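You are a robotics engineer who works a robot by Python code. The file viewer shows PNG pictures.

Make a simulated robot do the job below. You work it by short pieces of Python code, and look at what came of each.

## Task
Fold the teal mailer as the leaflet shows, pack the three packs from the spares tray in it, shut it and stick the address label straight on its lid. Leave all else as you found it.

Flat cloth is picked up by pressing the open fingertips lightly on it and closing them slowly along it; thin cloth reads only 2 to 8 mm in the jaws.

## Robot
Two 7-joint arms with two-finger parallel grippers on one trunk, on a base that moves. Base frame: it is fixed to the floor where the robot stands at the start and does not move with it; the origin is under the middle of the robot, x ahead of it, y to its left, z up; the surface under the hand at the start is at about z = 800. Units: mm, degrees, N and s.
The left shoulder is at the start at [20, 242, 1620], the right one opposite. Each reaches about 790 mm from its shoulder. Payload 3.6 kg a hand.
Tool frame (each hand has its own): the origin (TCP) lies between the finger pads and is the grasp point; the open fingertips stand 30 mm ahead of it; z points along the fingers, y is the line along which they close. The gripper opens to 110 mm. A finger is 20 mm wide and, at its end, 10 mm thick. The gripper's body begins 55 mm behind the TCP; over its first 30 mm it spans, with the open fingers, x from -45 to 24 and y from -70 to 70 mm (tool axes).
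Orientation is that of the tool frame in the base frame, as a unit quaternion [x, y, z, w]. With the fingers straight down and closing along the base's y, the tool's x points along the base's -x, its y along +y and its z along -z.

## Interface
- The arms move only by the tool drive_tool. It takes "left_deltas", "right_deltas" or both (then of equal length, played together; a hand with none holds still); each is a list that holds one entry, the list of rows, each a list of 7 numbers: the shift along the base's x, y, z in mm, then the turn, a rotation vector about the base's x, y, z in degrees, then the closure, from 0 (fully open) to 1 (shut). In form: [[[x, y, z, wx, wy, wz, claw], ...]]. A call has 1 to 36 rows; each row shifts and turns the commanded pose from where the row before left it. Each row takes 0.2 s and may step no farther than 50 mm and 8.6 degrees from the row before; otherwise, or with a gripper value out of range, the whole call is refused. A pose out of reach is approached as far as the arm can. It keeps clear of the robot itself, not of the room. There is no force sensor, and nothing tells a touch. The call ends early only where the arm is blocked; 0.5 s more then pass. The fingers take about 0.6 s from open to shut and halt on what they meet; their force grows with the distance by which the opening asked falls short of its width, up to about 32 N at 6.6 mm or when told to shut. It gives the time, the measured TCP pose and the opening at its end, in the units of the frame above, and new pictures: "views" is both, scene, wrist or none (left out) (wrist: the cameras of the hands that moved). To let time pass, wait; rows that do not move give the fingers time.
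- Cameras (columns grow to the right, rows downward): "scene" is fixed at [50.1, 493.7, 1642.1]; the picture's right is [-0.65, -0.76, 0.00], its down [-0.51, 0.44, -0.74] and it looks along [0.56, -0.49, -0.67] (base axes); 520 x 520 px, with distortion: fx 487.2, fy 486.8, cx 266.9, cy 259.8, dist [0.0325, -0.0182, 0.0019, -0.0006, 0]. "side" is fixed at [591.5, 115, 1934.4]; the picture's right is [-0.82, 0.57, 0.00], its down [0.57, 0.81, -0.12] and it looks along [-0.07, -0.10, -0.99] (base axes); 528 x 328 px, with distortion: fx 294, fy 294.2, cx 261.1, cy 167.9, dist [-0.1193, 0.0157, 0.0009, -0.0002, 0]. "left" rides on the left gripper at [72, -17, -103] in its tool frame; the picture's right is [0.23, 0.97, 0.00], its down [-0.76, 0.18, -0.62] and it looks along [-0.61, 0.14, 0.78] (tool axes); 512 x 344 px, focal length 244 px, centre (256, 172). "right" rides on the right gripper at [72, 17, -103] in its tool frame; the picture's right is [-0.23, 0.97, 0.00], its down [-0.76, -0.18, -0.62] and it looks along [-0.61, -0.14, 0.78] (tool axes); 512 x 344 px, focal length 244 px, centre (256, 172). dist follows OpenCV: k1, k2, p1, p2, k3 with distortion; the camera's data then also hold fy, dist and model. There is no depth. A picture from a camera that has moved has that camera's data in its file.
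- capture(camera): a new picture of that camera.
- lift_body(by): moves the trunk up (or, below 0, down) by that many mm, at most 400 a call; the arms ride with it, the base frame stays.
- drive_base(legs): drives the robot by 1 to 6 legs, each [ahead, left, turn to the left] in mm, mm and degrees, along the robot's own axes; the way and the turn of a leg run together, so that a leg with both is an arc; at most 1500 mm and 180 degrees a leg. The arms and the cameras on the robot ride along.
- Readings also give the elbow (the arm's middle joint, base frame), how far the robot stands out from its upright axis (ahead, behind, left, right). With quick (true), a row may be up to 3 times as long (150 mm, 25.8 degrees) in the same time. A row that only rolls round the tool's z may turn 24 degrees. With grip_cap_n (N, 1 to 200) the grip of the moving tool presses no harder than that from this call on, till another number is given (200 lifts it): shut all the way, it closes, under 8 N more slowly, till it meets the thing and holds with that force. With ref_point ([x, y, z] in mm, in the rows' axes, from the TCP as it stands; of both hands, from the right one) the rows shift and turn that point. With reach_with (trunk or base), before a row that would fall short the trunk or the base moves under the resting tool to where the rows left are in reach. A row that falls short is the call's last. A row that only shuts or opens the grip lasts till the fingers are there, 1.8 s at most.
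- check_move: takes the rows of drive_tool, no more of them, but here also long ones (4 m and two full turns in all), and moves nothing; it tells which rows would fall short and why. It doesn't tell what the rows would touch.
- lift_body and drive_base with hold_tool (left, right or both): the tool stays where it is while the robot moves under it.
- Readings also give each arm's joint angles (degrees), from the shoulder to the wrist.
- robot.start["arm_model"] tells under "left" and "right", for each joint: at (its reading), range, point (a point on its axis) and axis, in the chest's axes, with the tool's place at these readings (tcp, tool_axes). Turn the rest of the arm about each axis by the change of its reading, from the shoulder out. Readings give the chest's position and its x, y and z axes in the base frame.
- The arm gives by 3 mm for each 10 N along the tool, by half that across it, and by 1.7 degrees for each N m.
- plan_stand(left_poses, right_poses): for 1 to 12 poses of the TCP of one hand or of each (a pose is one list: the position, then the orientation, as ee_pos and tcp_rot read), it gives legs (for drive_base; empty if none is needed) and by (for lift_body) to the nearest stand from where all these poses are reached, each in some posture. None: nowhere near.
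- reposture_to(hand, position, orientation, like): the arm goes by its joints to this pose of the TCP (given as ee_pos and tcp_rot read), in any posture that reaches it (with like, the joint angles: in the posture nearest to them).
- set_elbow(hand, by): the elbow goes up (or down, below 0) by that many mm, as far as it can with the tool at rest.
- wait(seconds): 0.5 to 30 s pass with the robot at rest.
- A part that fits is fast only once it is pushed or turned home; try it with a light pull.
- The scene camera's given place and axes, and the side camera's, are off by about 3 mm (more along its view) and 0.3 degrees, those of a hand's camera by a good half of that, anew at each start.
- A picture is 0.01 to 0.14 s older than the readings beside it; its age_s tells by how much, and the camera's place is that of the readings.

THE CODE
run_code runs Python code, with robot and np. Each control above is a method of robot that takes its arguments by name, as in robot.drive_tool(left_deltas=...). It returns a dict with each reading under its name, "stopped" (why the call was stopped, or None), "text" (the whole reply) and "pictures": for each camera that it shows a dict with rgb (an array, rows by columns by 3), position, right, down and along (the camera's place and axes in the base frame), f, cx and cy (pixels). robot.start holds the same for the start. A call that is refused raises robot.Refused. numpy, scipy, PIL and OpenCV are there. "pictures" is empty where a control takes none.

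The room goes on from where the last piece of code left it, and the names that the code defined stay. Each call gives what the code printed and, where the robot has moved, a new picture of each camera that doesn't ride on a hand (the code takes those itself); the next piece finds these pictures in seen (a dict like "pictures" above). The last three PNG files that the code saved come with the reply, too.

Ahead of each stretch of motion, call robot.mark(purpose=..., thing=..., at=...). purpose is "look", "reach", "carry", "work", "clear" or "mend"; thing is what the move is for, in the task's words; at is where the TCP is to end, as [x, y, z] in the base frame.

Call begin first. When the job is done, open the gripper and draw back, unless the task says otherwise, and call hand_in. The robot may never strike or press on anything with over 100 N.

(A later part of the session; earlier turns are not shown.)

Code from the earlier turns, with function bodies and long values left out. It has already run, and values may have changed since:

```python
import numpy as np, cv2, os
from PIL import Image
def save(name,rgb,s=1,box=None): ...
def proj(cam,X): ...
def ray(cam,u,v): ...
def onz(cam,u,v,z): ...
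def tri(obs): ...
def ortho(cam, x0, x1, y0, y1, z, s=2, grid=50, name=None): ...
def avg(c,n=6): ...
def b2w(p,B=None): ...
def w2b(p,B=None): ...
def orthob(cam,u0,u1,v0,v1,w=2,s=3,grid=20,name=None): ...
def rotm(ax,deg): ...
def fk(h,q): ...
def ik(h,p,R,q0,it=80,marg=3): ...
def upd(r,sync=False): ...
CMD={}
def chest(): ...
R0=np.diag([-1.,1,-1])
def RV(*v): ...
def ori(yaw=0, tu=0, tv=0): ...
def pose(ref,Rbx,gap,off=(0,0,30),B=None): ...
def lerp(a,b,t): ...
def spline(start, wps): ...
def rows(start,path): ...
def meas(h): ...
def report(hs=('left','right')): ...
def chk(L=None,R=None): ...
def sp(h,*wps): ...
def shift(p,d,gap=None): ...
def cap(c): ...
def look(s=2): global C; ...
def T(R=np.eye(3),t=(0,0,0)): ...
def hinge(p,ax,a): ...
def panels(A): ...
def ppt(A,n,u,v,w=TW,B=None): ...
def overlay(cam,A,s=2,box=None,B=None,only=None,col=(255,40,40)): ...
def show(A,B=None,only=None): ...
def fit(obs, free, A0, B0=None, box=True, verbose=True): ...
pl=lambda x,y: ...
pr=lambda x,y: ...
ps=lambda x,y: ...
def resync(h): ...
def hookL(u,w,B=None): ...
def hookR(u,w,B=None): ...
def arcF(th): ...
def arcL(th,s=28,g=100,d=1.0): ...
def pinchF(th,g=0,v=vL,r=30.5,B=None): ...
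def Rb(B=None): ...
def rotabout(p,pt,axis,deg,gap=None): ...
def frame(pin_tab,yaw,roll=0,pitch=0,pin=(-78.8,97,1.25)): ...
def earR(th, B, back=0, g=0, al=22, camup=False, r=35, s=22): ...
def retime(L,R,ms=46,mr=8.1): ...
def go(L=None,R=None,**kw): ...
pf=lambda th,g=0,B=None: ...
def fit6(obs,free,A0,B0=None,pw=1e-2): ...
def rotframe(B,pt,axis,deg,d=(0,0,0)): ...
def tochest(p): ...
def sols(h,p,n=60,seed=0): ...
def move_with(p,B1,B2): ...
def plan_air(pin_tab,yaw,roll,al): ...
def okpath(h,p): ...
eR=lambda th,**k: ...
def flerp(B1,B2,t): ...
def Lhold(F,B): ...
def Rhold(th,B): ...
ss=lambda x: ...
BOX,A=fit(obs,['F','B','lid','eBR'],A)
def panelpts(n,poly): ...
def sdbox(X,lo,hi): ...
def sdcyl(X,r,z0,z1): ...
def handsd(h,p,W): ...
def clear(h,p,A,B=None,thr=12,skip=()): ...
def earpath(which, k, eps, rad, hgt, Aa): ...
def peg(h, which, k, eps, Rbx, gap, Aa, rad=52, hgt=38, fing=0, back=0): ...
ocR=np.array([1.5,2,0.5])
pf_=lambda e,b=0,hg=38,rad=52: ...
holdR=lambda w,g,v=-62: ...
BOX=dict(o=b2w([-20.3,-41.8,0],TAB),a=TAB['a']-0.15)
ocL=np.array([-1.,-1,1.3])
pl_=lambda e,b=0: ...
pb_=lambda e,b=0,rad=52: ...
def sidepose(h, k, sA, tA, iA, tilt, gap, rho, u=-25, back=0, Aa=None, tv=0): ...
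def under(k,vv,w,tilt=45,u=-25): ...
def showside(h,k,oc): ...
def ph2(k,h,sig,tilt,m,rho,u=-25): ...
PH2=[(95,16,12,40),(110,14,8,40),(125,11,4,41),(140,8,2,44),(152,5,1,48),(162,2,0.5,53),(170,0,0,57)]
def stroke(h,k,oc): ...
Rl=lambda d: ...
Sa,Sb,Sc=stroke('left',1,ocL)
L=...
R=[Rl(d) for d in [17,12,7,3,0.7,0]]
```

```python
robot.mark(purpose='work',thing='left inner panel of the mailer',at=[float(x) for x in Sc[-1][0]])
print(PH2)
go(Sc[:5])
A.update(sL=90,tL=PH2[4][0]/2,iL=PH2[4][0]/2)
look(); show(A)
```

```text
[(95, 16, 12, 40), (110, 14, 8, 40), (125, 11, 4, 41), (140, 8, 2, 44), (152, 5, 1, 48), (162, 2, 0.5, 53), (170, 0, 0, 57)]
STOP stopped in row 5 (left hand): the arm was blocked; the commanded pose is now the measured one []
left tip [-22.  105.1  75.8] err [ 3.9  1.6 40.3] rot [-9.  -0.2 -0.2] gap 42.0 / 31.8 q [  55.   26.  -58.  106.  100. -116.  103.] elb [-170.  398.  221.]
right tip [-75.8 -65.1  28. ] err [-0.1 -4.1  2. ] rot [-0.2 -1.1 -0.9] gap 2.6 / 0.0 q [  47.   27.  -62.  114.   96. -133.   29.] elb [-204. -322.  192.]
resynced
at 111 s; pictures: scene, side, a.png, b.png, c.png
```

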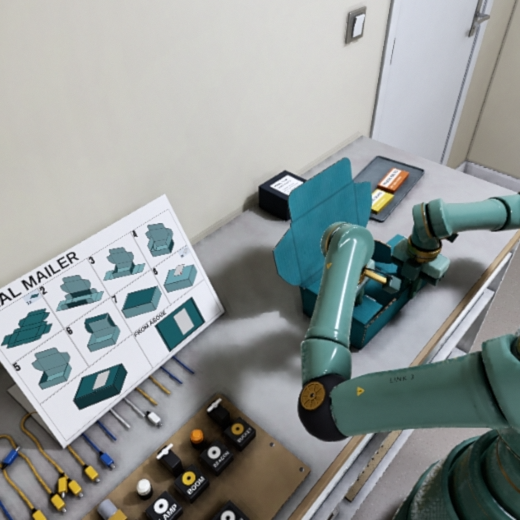

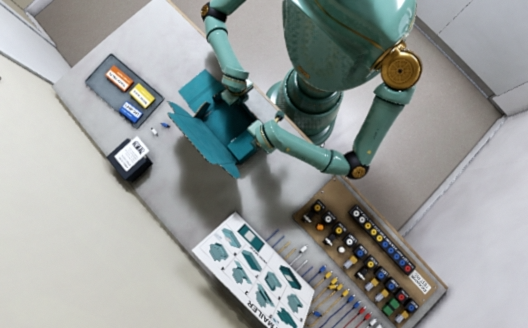

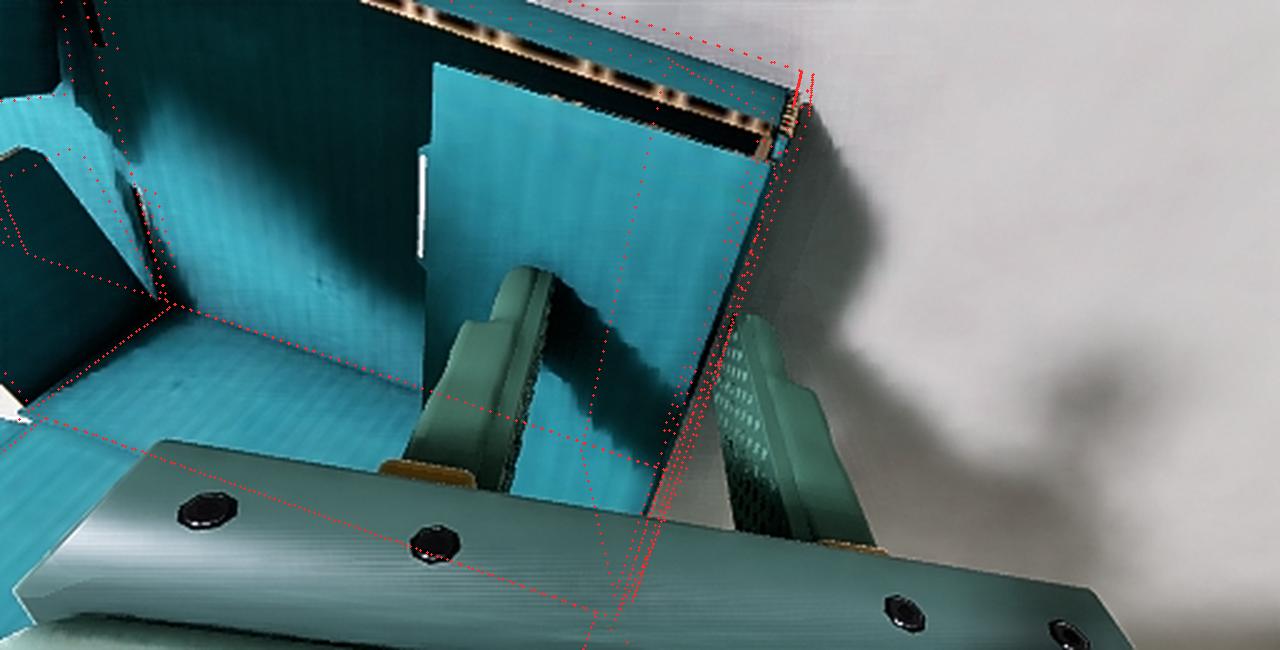

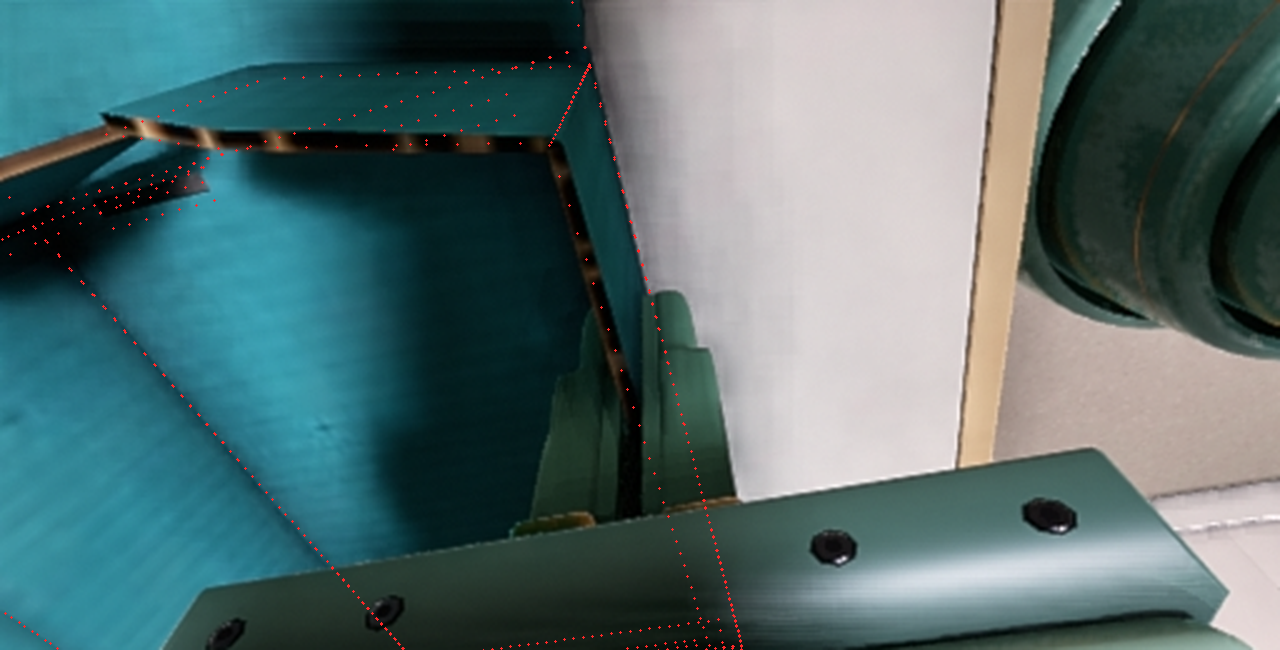

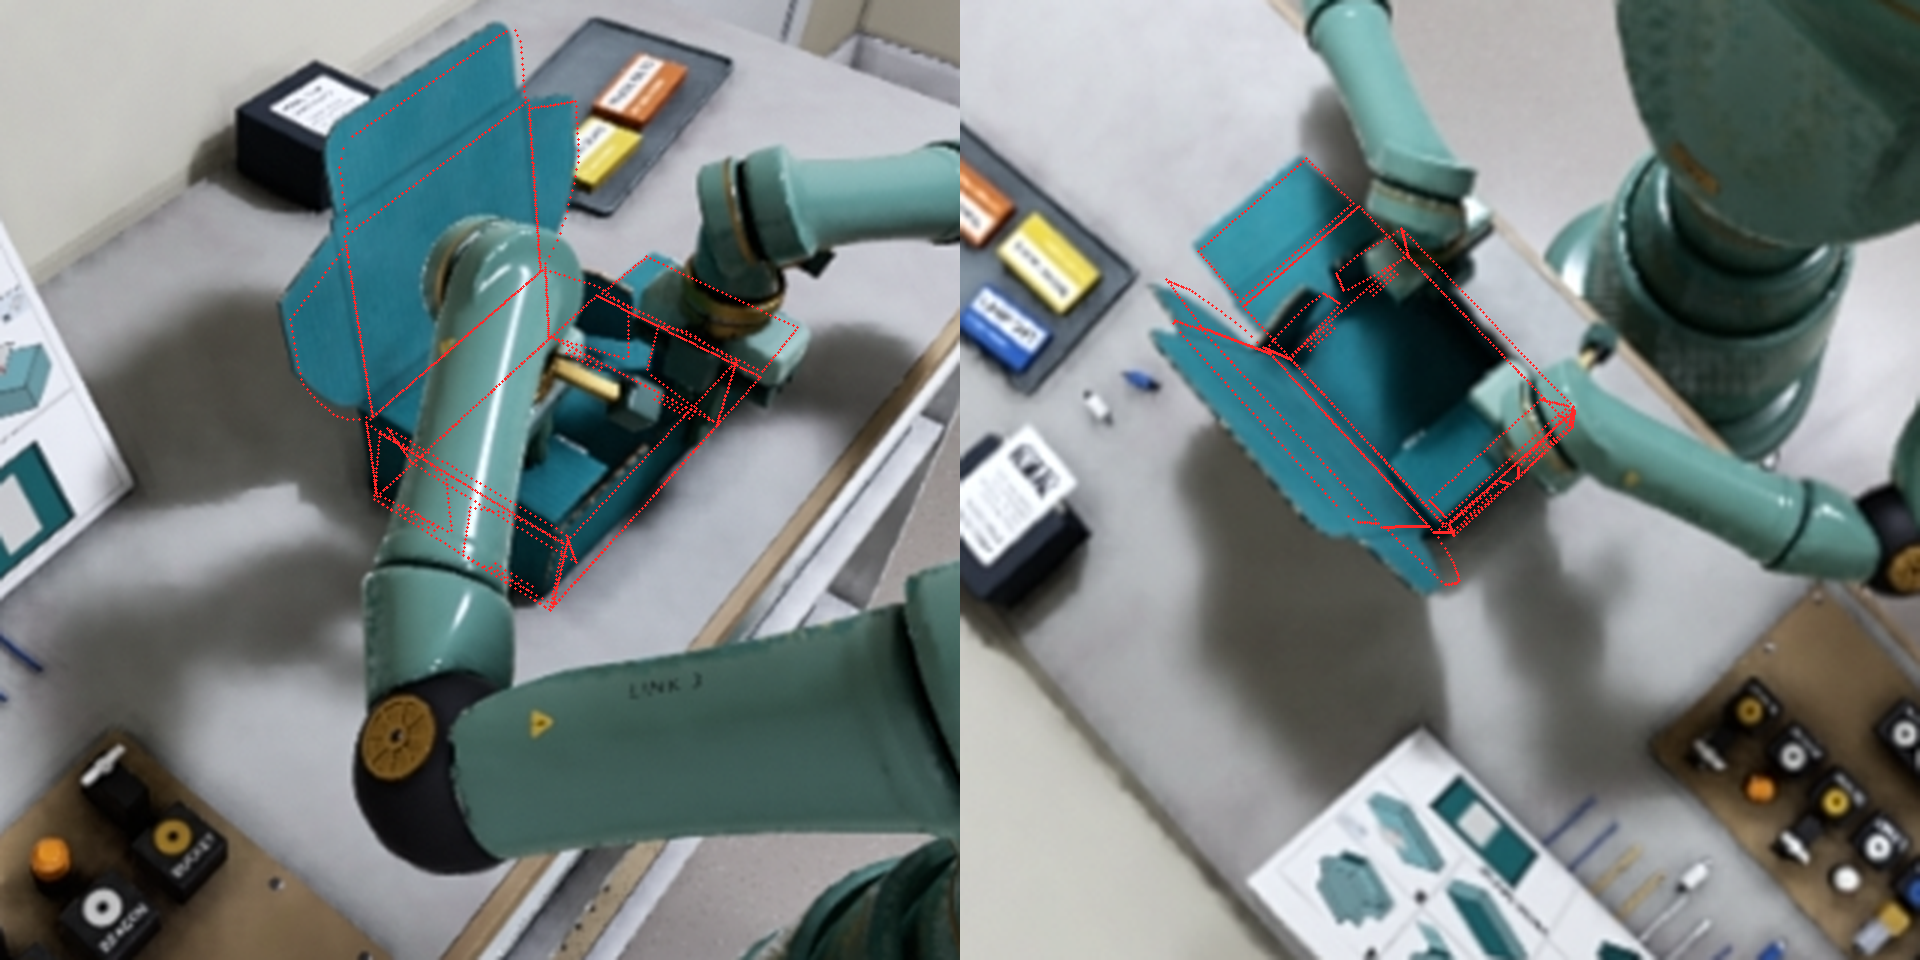

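```python
for n,(M,poly) in panels(A).items(): print(n,np.round(np.array(poly),1).tolist())
A.update(sL=90,tL=43,iL=43,B=77)
show(A)
```

```text
base [[-78.8, -122.7, 1.2], [-78.8, 122.7, 1.2], [78.8, 122.7, 1.2], [78.8, -122.7, 1.2]]
F [[-78.8, -119.3, 1.2], [-78.8, 119.3, 1.2], [-151.3, 119.3, 1.2], [-151.3, -119.3, 1.2]]
eFL [[-81.5, 119.3, 1.2], [-81.5, 189.0, 1.2], [-85.0, 193.5, 1.2], [-133.5, 193.5, 1.2], [-146.0, 168.0, 1.2], [-149.5, 119.3, 1.2]]
eFR [[-81.5, -119.3, 1.2], [-81.5, -189.0, 1.2], [-85.0, -193.5, 1.2], [-133.5, -193.5, 1.2], [-146.0, -168.0, 1.2], [-149.5, -119.3, 1.2]]
B [[78.8, -119.3, 1.2], [78.8, 119.3, 1.2], [151.3, 119.3, 1.2], [151.3, -119.3, 1.2]]
eBL [[81.5, 119.3, 1.2], [81.5, 189.0, 1.2], [85.0, 193.5, 1.2], [133.5, 193.5, 1.2], [146.0, 168.0, 1.2], [149.5, 119.3, 1.2]]
eBR [[81.5, -119.3, 1.2], [81.5, -189.0, 1.2], [85.0, -193.5, 1.2], [133.5, -193.5, 1.2], [146.0, -168.0, 1.2], [149.5, -119.3, 1.2]]
lid [[151.3, -112.0, 1.2], [151.3, 112.0, 1.2], [307.0, 112.0, 1.2], [307.0, -112.0, 1.2]]
tuck [[307.0, -108.0, 1.2], [307.0, 108.0, 1.2], [358.0, 107.0, 1.2], [369.0, 101.0, 1.2], [373.0, 90.0, 1.2], [373.0, -90.0, 1.2], [369.0, -101.0, 1.2], [358.0, -107.0, 1.2]]
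wL [[153.0, 112.0, 1.2], [158.0, 126.0, 1.2], [167.0, 139.0, 1.2], [181.0, 152.0, 1.2], [201.0, 165.0, 1.2], [222.0, 175.0, 1.2], [238.0, 177.0, 1.2], [277.0, 176.0, 1.2], [300.0, 112.0, 1.2]]
sL [[-78.5, 122.7, 1.2], [-78.5, 195.0, 1.2], [78.5, 195.0, 1.2], [78.5, 122.7, 1.2]]
tL [[-76.5, 195.0, 1.2], [-76.5, 201.7, 1.2], [76.5, 201.7, 1.2], [76.5, 195.0, 1.2]]
iL [[-76.5, 201.7, 1.2], [-73.5, 272.3, 1.2], [73.5, 272.3, 1.2], [76.5, 201.7, 1.2]]
s1L [[-58.0, 113.5, 1.2], [-26.0, 113.5, 1.2], [-26.0, 118.0, 1.2], [-58.0, 118.0, 1.2]]
s2L [[58.0, 113.5, 1.2], [26.0, 113.5, 1.2], [26.0, 118.0, 1.2], [58.0, 118.0, 1.2]]
wR [[153.0, -112.0, 1.2], [158.0, -126.0, 1.2], [167.0, -139.0, 1.2], [181.0, -152.0, 1.2], [201.0, -165.0, 1.2], [222.0, -175.0, 1.2], [238.0, -177.0, 1.2], [277.0, -176.0, 1.2], [300.0, -112.0, 1.2]]
sR [[-78.5, -122.7, 1.2], [-78.5, -195.0, 1.2], [78.5, -195.0, 1.2], [78.5, -122.7, 1.2]]
tR [[-76.5, -195.0, 1.2], [-76.5, -201.7, 1.2], [76.5, -201.7, 1.2], [76.5, -195.0, 1.2]]
iR [[-76.5, -201.7, 1.2], [-73.5, -272.3, 1.2], [73.5, -272.3, 1.2], [76.5, -201.7, 1.2]]
s1R [[-58.0, -113.5, 1.2], [-26.0, -113.5, 1.2], [-26.0, -118.0, 1.2], [-58.0, -118.0, 1.2]]
s2R [[58.0, -113.5, 1.2], [26.0, -113.5, 1.2], [26.0, -118.0, 1.2], [58.0, -118.0, 1.2]]
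at 111 s; pictures: a.png, b.png, c.png
```

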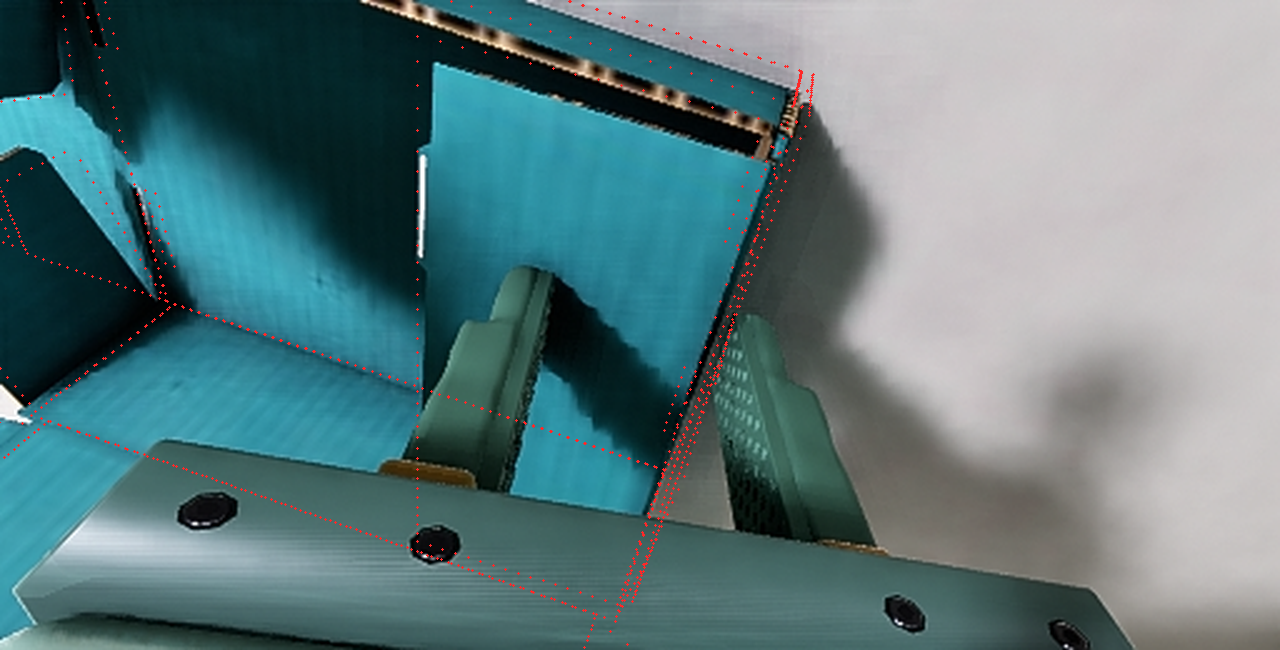

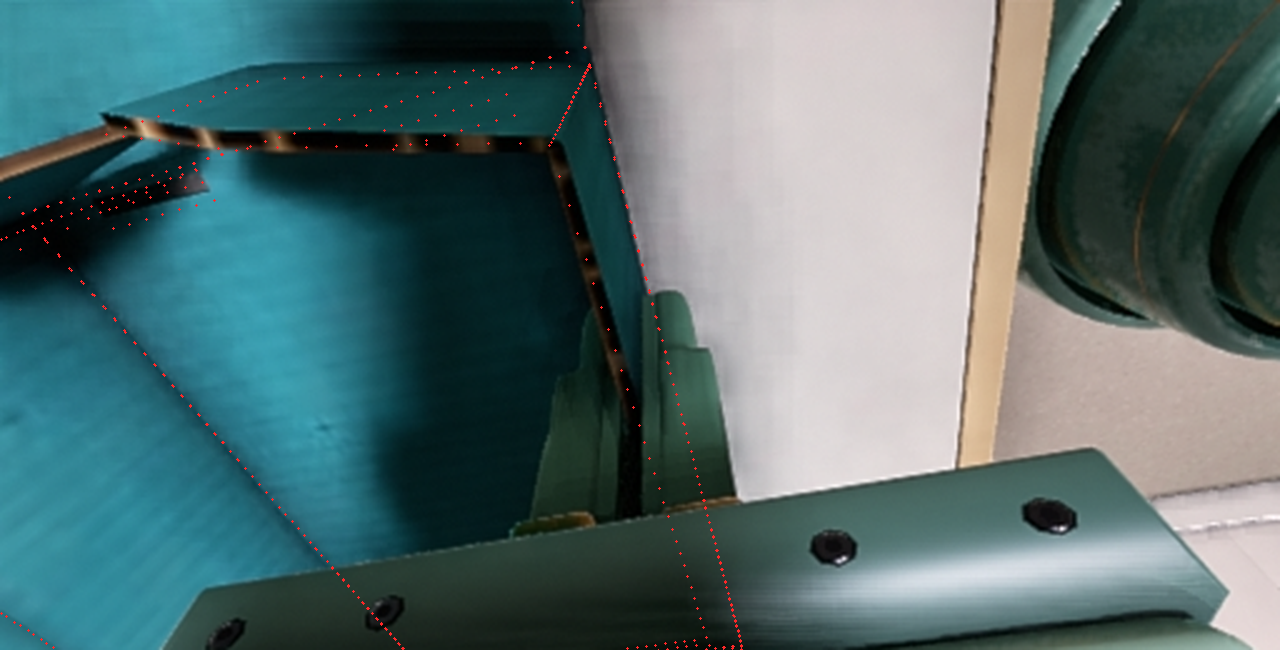

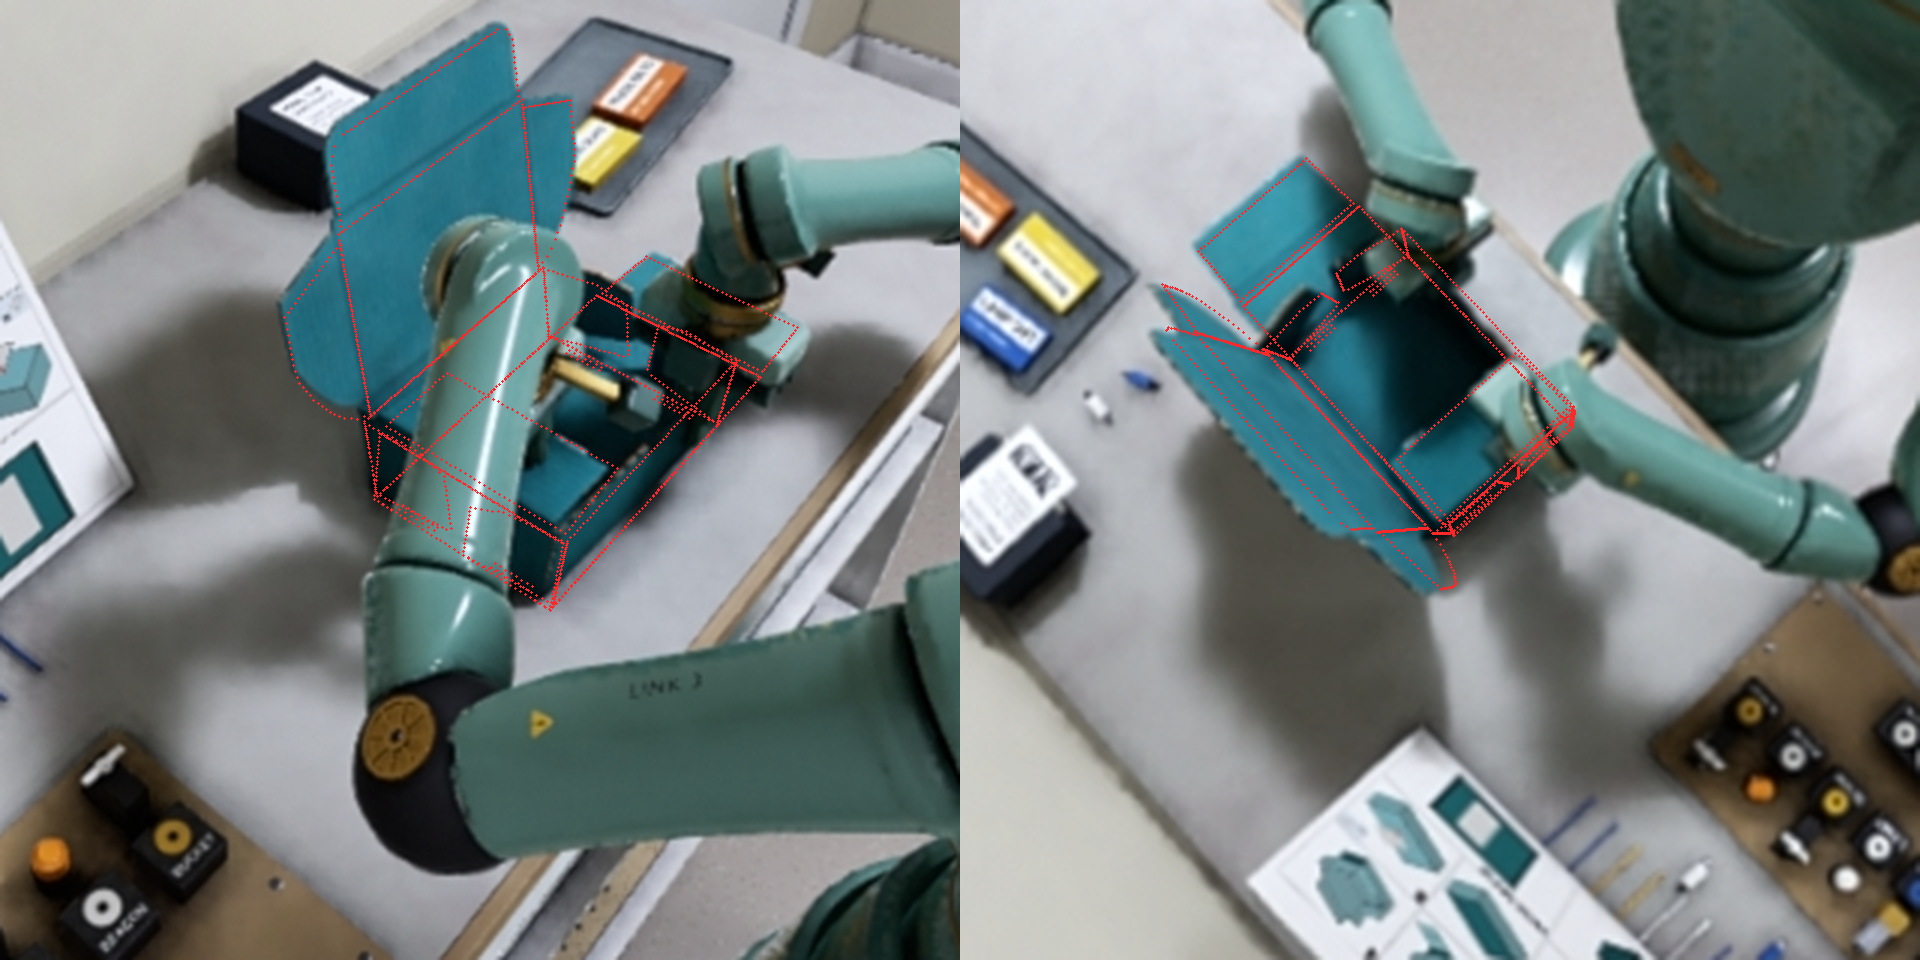

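```python
def gam(rgb,g=0.55): return (255*(np.asarray(rgb,float)/255)**g).astype(np.uint8)
C={c:avg(c,5) for c in['left','right','scene','side']}
save('a.png',gam(C['left']['rgb']),7.5,(0,0,170,190))
save('b.png',gam(C['left']['rgb']),7.5,(230,0,400,170))
a=Image.fromarray(gam(C['scene']['rgb'])).crop((280,220,420,360)).resize((980,980),Image.LANCZOS)
b=Image.fromarray(gam(C['side']['rgb'])).crop((170,60,290,180)).resize((980,980),Image.LANCZOS)
im=Image.new('RGB',(1960,980));im.paste(a,(0,0));im.paste(b,(980,0));im.save('c.png')
import builtins
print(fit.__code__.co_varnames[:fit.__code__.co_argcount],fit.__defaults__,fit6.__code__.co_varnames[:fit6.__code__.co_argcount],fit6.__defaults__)
```

```text
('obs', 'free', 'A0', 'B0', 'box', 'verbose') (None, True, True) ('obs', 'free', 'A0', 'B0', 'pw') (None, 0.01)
at 111 s; pictures: a.png, b.png, c.png
```

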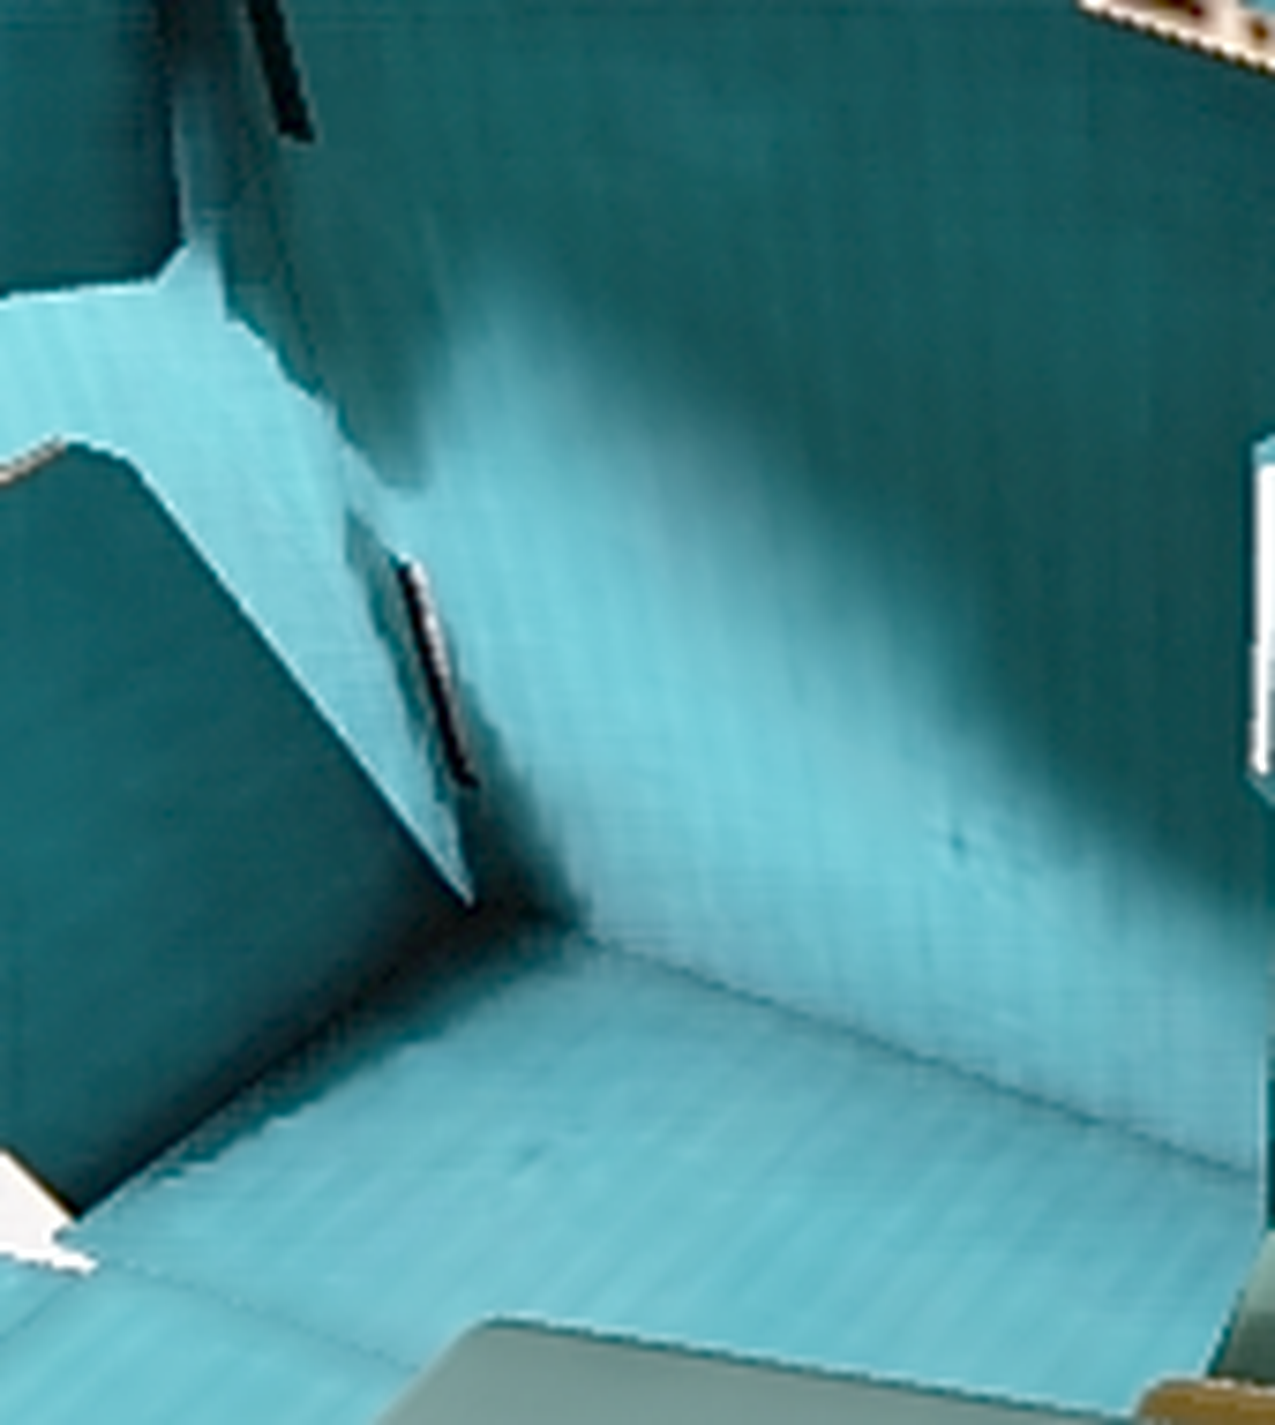

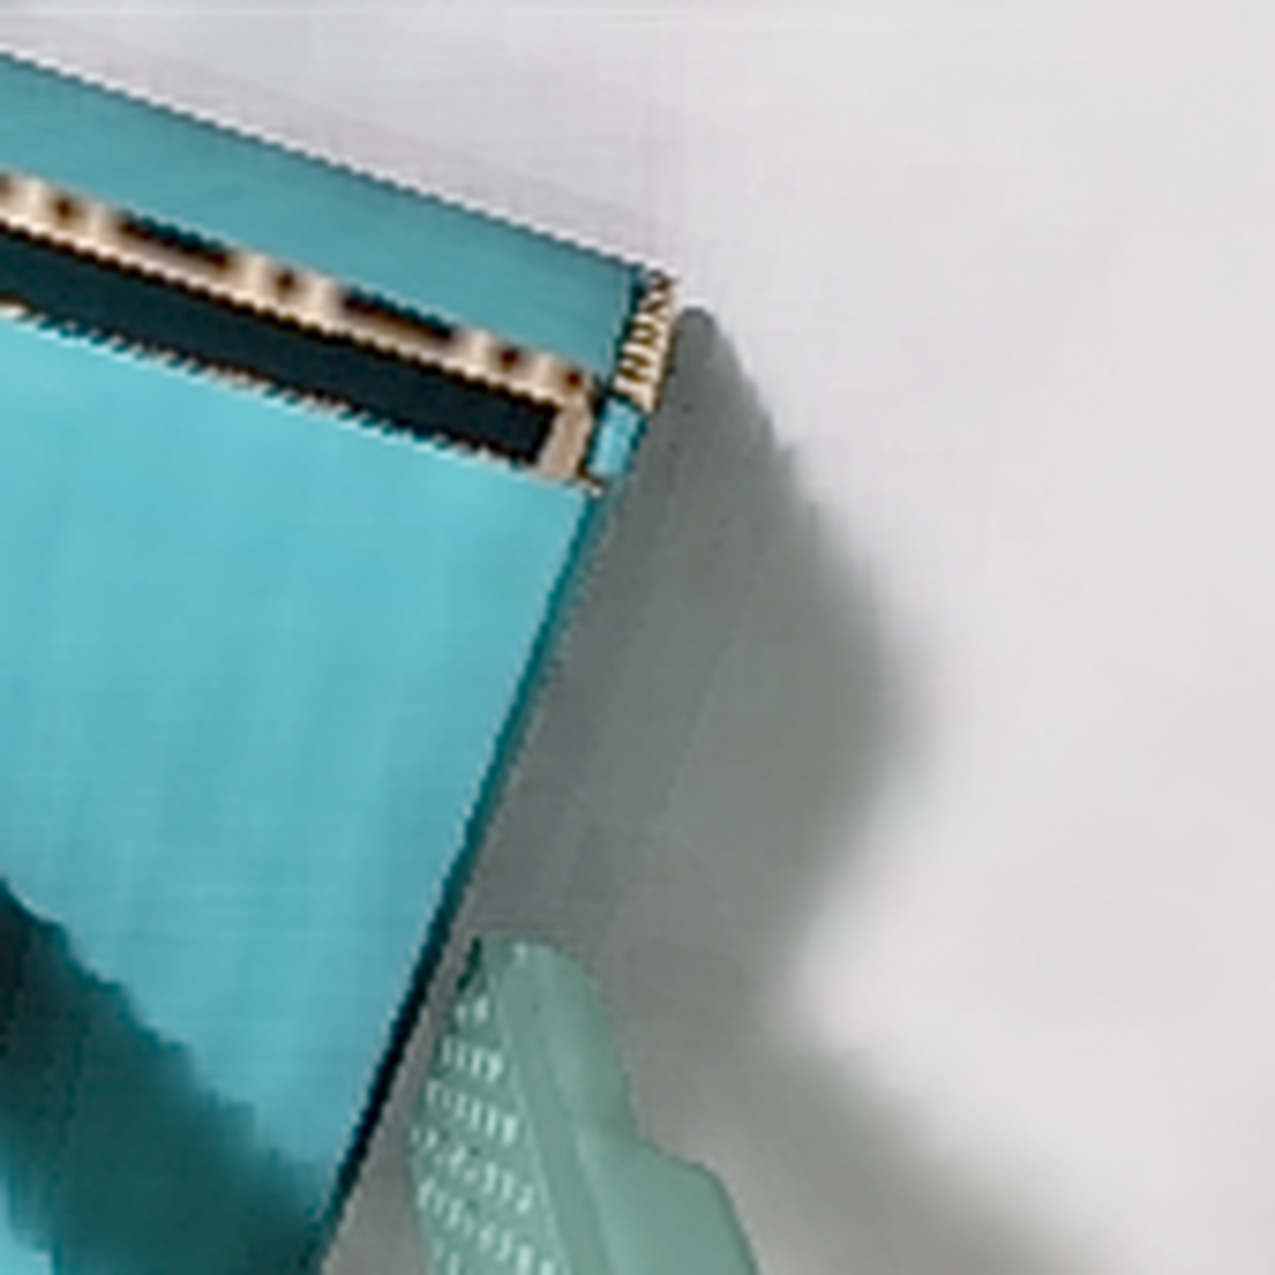

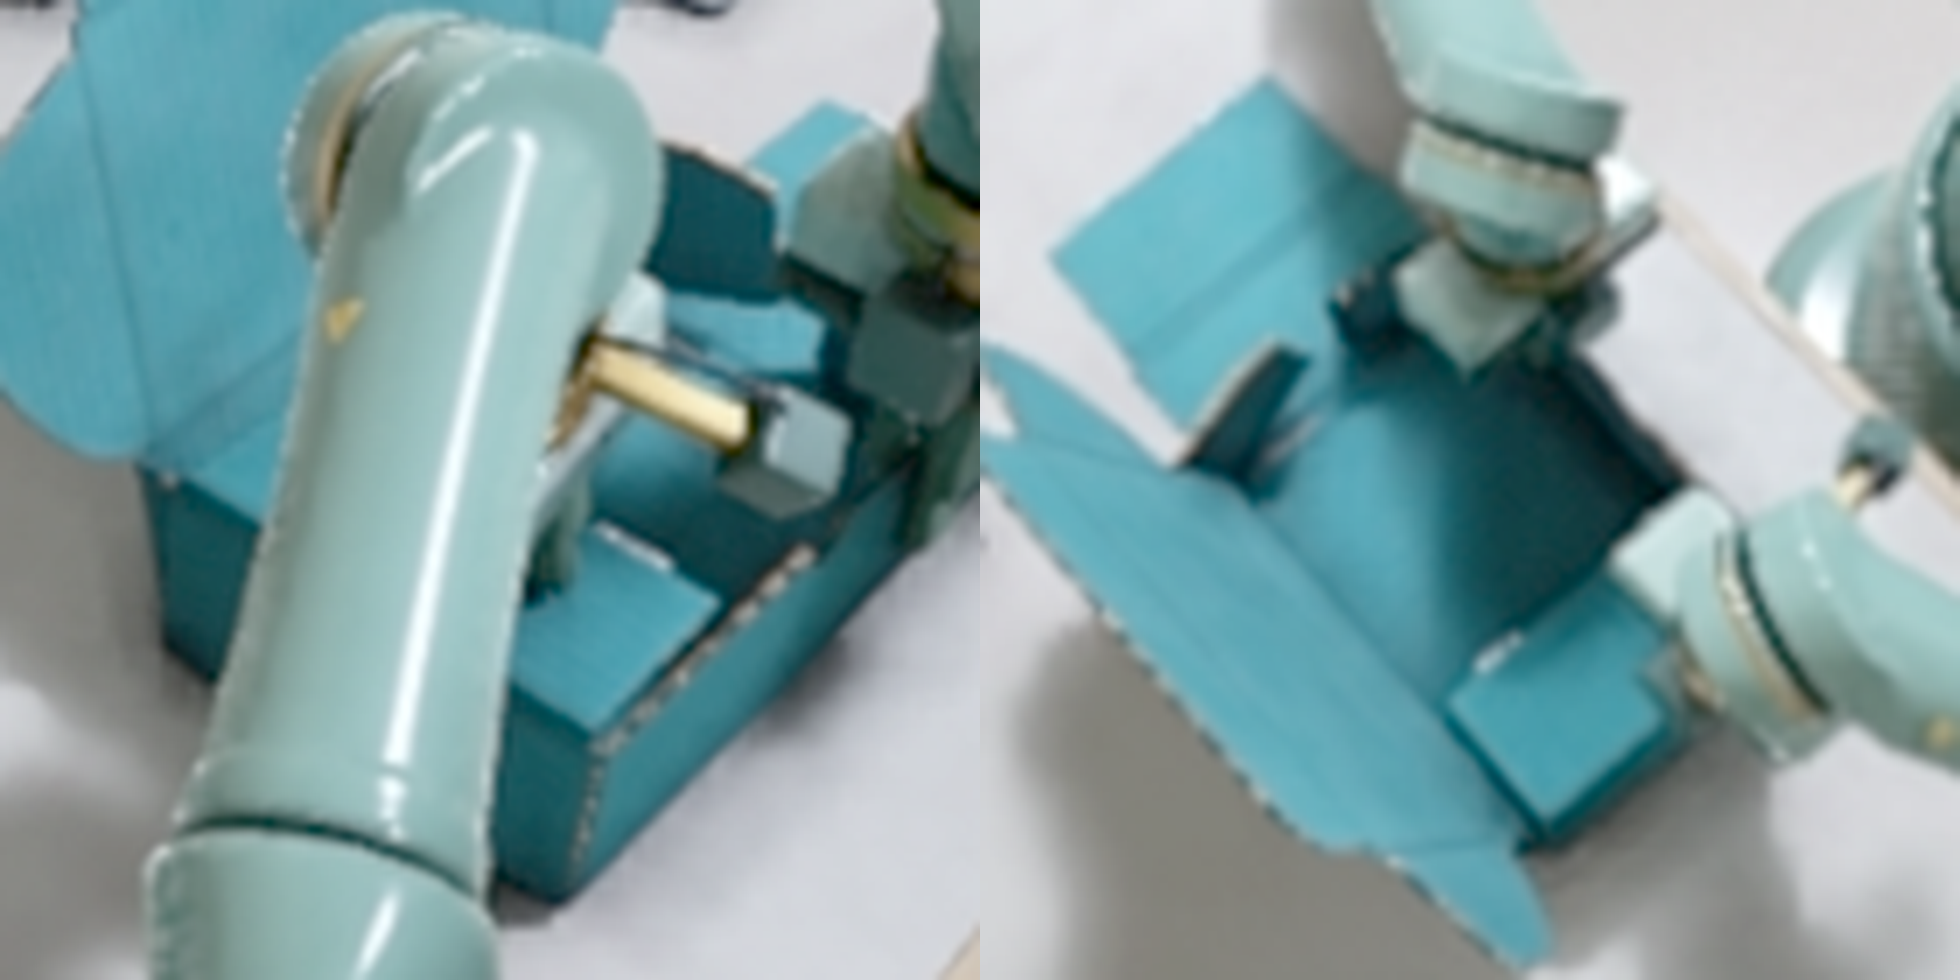

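```python
Z=lambda c,s,x0,y0,dx=0:(lambda x,y:(C[c],np.array([(x-dx+.5)/s-.5+x0,(y+.5)/s-.5+y0])))
za=Z('left',7.5,0,0);zb=Z('left',7.5,230,0);zs=Z('scene',7,280,220);zd=Z('side',980/120,170,60,980)
obs=[(*za(125,458),'eBR',81.5,-189),(*za(70,443),'eBR',85,-193.5),(*za(78,1215),'eBR',149.5,-120.5),(*za(470,905),'eBR',81.5,-120.5),
(*za(405,562),'base',26,-115.7),(*za(470,785),'base',58,-115.7),(*za(297,138),'base',-26,-115.7),(*za(190,242),'eFR',-81.5,-189),
(*zb(580,395),'F',-151.3,119.3,1.25),(*zb(590,490),'iL',-76.5,201.7,0),(*zb(660,275),'sL',-78.5,122.7,1.25),(*pl(436,63),'iL',-73.5,272.3,0),
(*zs(828,98),'iR',73.5,-272.3),(*zs(720,602),'iL',-73.5,272.3,0),(*zs(590,738),'iL',-76.5,201.7,0),(*zs(562,903),'sL',-78.5,122.7,0),(*zs(168,645),'sL',78.5,122.7,0),(*zs(775,190),'eBR',133.5,-193.5),
(*zd(1268,76),'iR',-73.5,-272.3),(*zd(1050,256),'iR',73.5,-272.3),(*zd(1450,706),'iL',73.5,272.3,0),(*zd(1550,820),'iL',76.5,201.7,0),(*zd(1277,343),'eBR',133.5,-193.5),(*zd(1340,293),'eFR',-133.5,-193.5),
(*pr(105,113),'eFR',-133.5,-193.5,1.25),(*pr(558,145),'F',-151.3,-119.3,1.25)]
r=fit(obs,['F','B','eBR','eFR','sL','tL','iL'],A)
r6=fit6(obs,['F','B','eBR','eFR','sL','tL','iL'],A)
```

```text
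box in table frame [-16.1 -46.9] yaw -1.72 {'F': np.float64(87.3), 'B': np.float64(74.7), 'eBR': np.float64(78.5), 'eFR': np.float64(79.3), 'sL': np.float64(87.3), 'tL': np.float64(29.6), 'iL': np.float64(63.7)} res mm [[-0.3, 1.4], [-0.2, 0.4], [-1.1, 2.1], [-0.0, 0.6], [0.4, 1.5], [-0.9, 0.7], [-0.1, 0.1], [-0.8, 0.7], [0.4, -1.0], [0.7, 1.4], [-0.7, 2.8], [-0.4, 1.3], [-0.9, 1.3], [-0.0, 0.9], [1.4, 0.6], [0.7, 3.9], [-0.3, 2.5], [-0.3, -0.0], [5.8, -3.1], [2.0, -1.5], [1.0, -3.6], [-0.2, -0.3], [1.6, -3.0], [-0.9, 6.1], [-3.1, 0.2], [-0.3, -3.4]]
o [-16.3 -47.1   0.6] yaw,roll,pitch [-1.7 -0.5 -0.3] {'F': 86.8, 'B': 74.6, 'eBR': 78.6, 'eFR': 79.7, 'sL': 84.8, 'tL': 61.2, 'iL': 34.0} res [[-0.0, 1.2], [0.0, 0.3], [-0.7, 1.6], [0.4, 0.1], [0.7, 1.2], [-0.5, 0.2], [-0.1, -0.1], [-0.7, 0.8], [-0.3, -1.3], [0.4, 1.6], [-0.9, 2.9], [-0.5, 1.6], [-1.1, 2.9], [-0.2, 0.9], [1.2, 0.6], [1.1, 2.7], [-0.1, 1.7], [-0.4, -0.1], [6.0, -2.8], [2.6, -0.9], [0.8, -3.3], [-0.4, -0.1], [1.0, -3.1], [-0.8, 5.9], [-3.0, 0.1], [-0.2, -4.3]]
at 111 s; pictures: none, as the robot has not moved
```

```python
BOX_old=BOX
BOX,A=r
A={k:float(v) for k,v in A.items()}
print(BOX,A)
def attach(p,n,A1,A2,B=None,gap=None):
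    # pose p rides with panel n from angles A1 to A2
    T=panels(A2)[n][0]@np.linalg.inv(panels(A1)[n][0]);R=Rb(B)
    return [b2w(T[:3,:3]@w2b(p[0],B)+T[:3,3],B),R@T[:3,:3]@R.T@p[1],p[2] if gap is None else 1-gap/110.]
def pp(n,u,v,w,Ax):
    M=panels(Ax)[n][0];return M[:3,:3]@np.array([u,v,w])+M[:3,3]
A90={**A,'B':90}
E90=pose(pp('eBR',110,-164,1.25,A90),RV(0,0,90-A['eBR'])@RV(0,-12,0)@R0,0)
E0=attach(E90,'eBR',A90,A)
tipof=lambda p,B=None:np.round(w2b(p[0]+p[1]@[0,0,30],B),1)
print(tipof(E90),tipof(E0))
m=meas('right');cur=[CMD['right'][0],CMD['right'][1],1.]
print(tipof(cur),tipof(CMD['left']))
W1=shift(cur,Rb()@[0,0,3],26);W2=shift(cur,Rb()@[0,0,62],30)
Eup=shift(E0,-E0[1][:,2]*62+Rb()@ocR,34)
W3=lerp(W2,Eup,0.55);W3[0]=W3[0]+[0,0,8]
path=sp('right',(W1,2),(W2,3),(W3,6),(Eup,6))
for p in path: print(tipof(p),clear('right',p,A,thr=10))
print(clear('right',shift(E0,[0,0,0],34),A),'|',clear('right',E90,A90,thr=25))
chk(None,path+[shift(E0,[0,0,0],34),E90])
```

```text
{'o': array([ 501.77368253, -193.59408937,  800.        ]), 'a': np.float64(6.38392843772227)} {'F': 87.2770683887736, 'B': 74.71114249101711, 'lid': -1.0, 'eBR': 78.50307933956157, 'eFR': 79.2892843019117, 'eFL': 86.0, 'eBL': 86.0, 'sL': 87.33721595744856, 'tL': 29.580657149385015, 'iL': 63.682267593482344}
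[  35.  -128.2   32.5] [  44.8 -128.2   42.9]
[-78.9 -58.   26. ] [-29.2 109.5  75.8]
[-78.9 -58.   26.8] f+/F:1 f-/F:6
[-78.9 -58.   29. ] f+/F:8
[-78.9 -58.   44.2] f+/F:9
[-78.9 -58.   70.8] f+/F:10
[-78.9 -58.   88. ] 
[-75.1 -60.1  93.1] 
[-65.3 -65.5  97.4] 
[-51.5 -73.2 100.9] 
[-36.  -81.7 103.4] 
[-20.8 -90.  104.9] 
[ -8.2 -96.9 105.5] 
[   3.5 -103.2  105.4] 
[  16.4 -110.2  105.4] 
[  28.9 -116.9  105.3] 
[  39.7 -122.7  105.3] 
[  47.3 -126.7  105.2] 
[  50.1 -128.2  105.2] 
 | f+/eFR:25 f+/eBR:-1 f-/eBR:-1 mot/lid:19 mot/wR:12
right 19 max step 62.6 15.3
every row is in reach
at 111 s; pictures: scene, side
```

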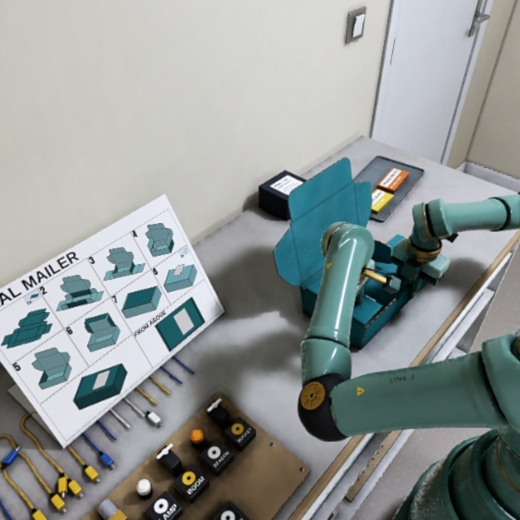

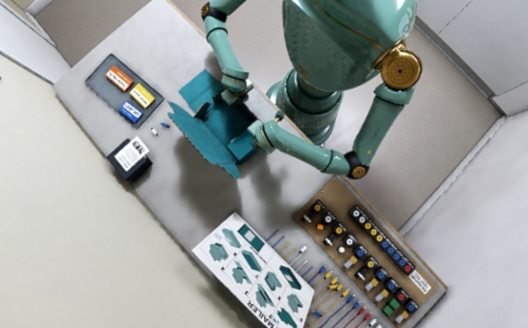

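```python
E90=pose(pp('eBR',110,-164,1.25,A90),RV(0,0,90-A['eBR'])@RV(0,-16,0)@R0,0)
E0=attach(E90,'eBR',A90,A)
Eup=shift(E0,-E0[1][:,2]*56+Rb()@ocR,36)
W2=shift(cur,Rb()@[0,0,58],30)
W3=lerp(W2,Eup,0.5);W3[0]=W3[0]+[0,0,8]
path=sp('right',(W1,2),(W2,3),(W3,5),(Eup,5))
print([clear('right',p,A,thr=8) for p in path])
robot.mark(purpose='mend',thing='back right ear of the mailer, to stand the back wall upright',at=[float(x) for x in E0[0]])
go(None,path)
look();show(A)
```

```text
['f+/F:1 f-/F:6', '', '', '', '', '', '', '', '', '', '', '', '', '', '']
right tip [  44.8 -132.3  100.7] err [-1.1 -2.8  1.4] rot [-0.6  0.2 -0.4] gap 35.8 / 36.0 q [  66.   34.  -62.   94.  109. -122.   85.] elb [-148. -354.  282.]
at 116 s; pictures: scene, side, a.png, b.png, c.png
```

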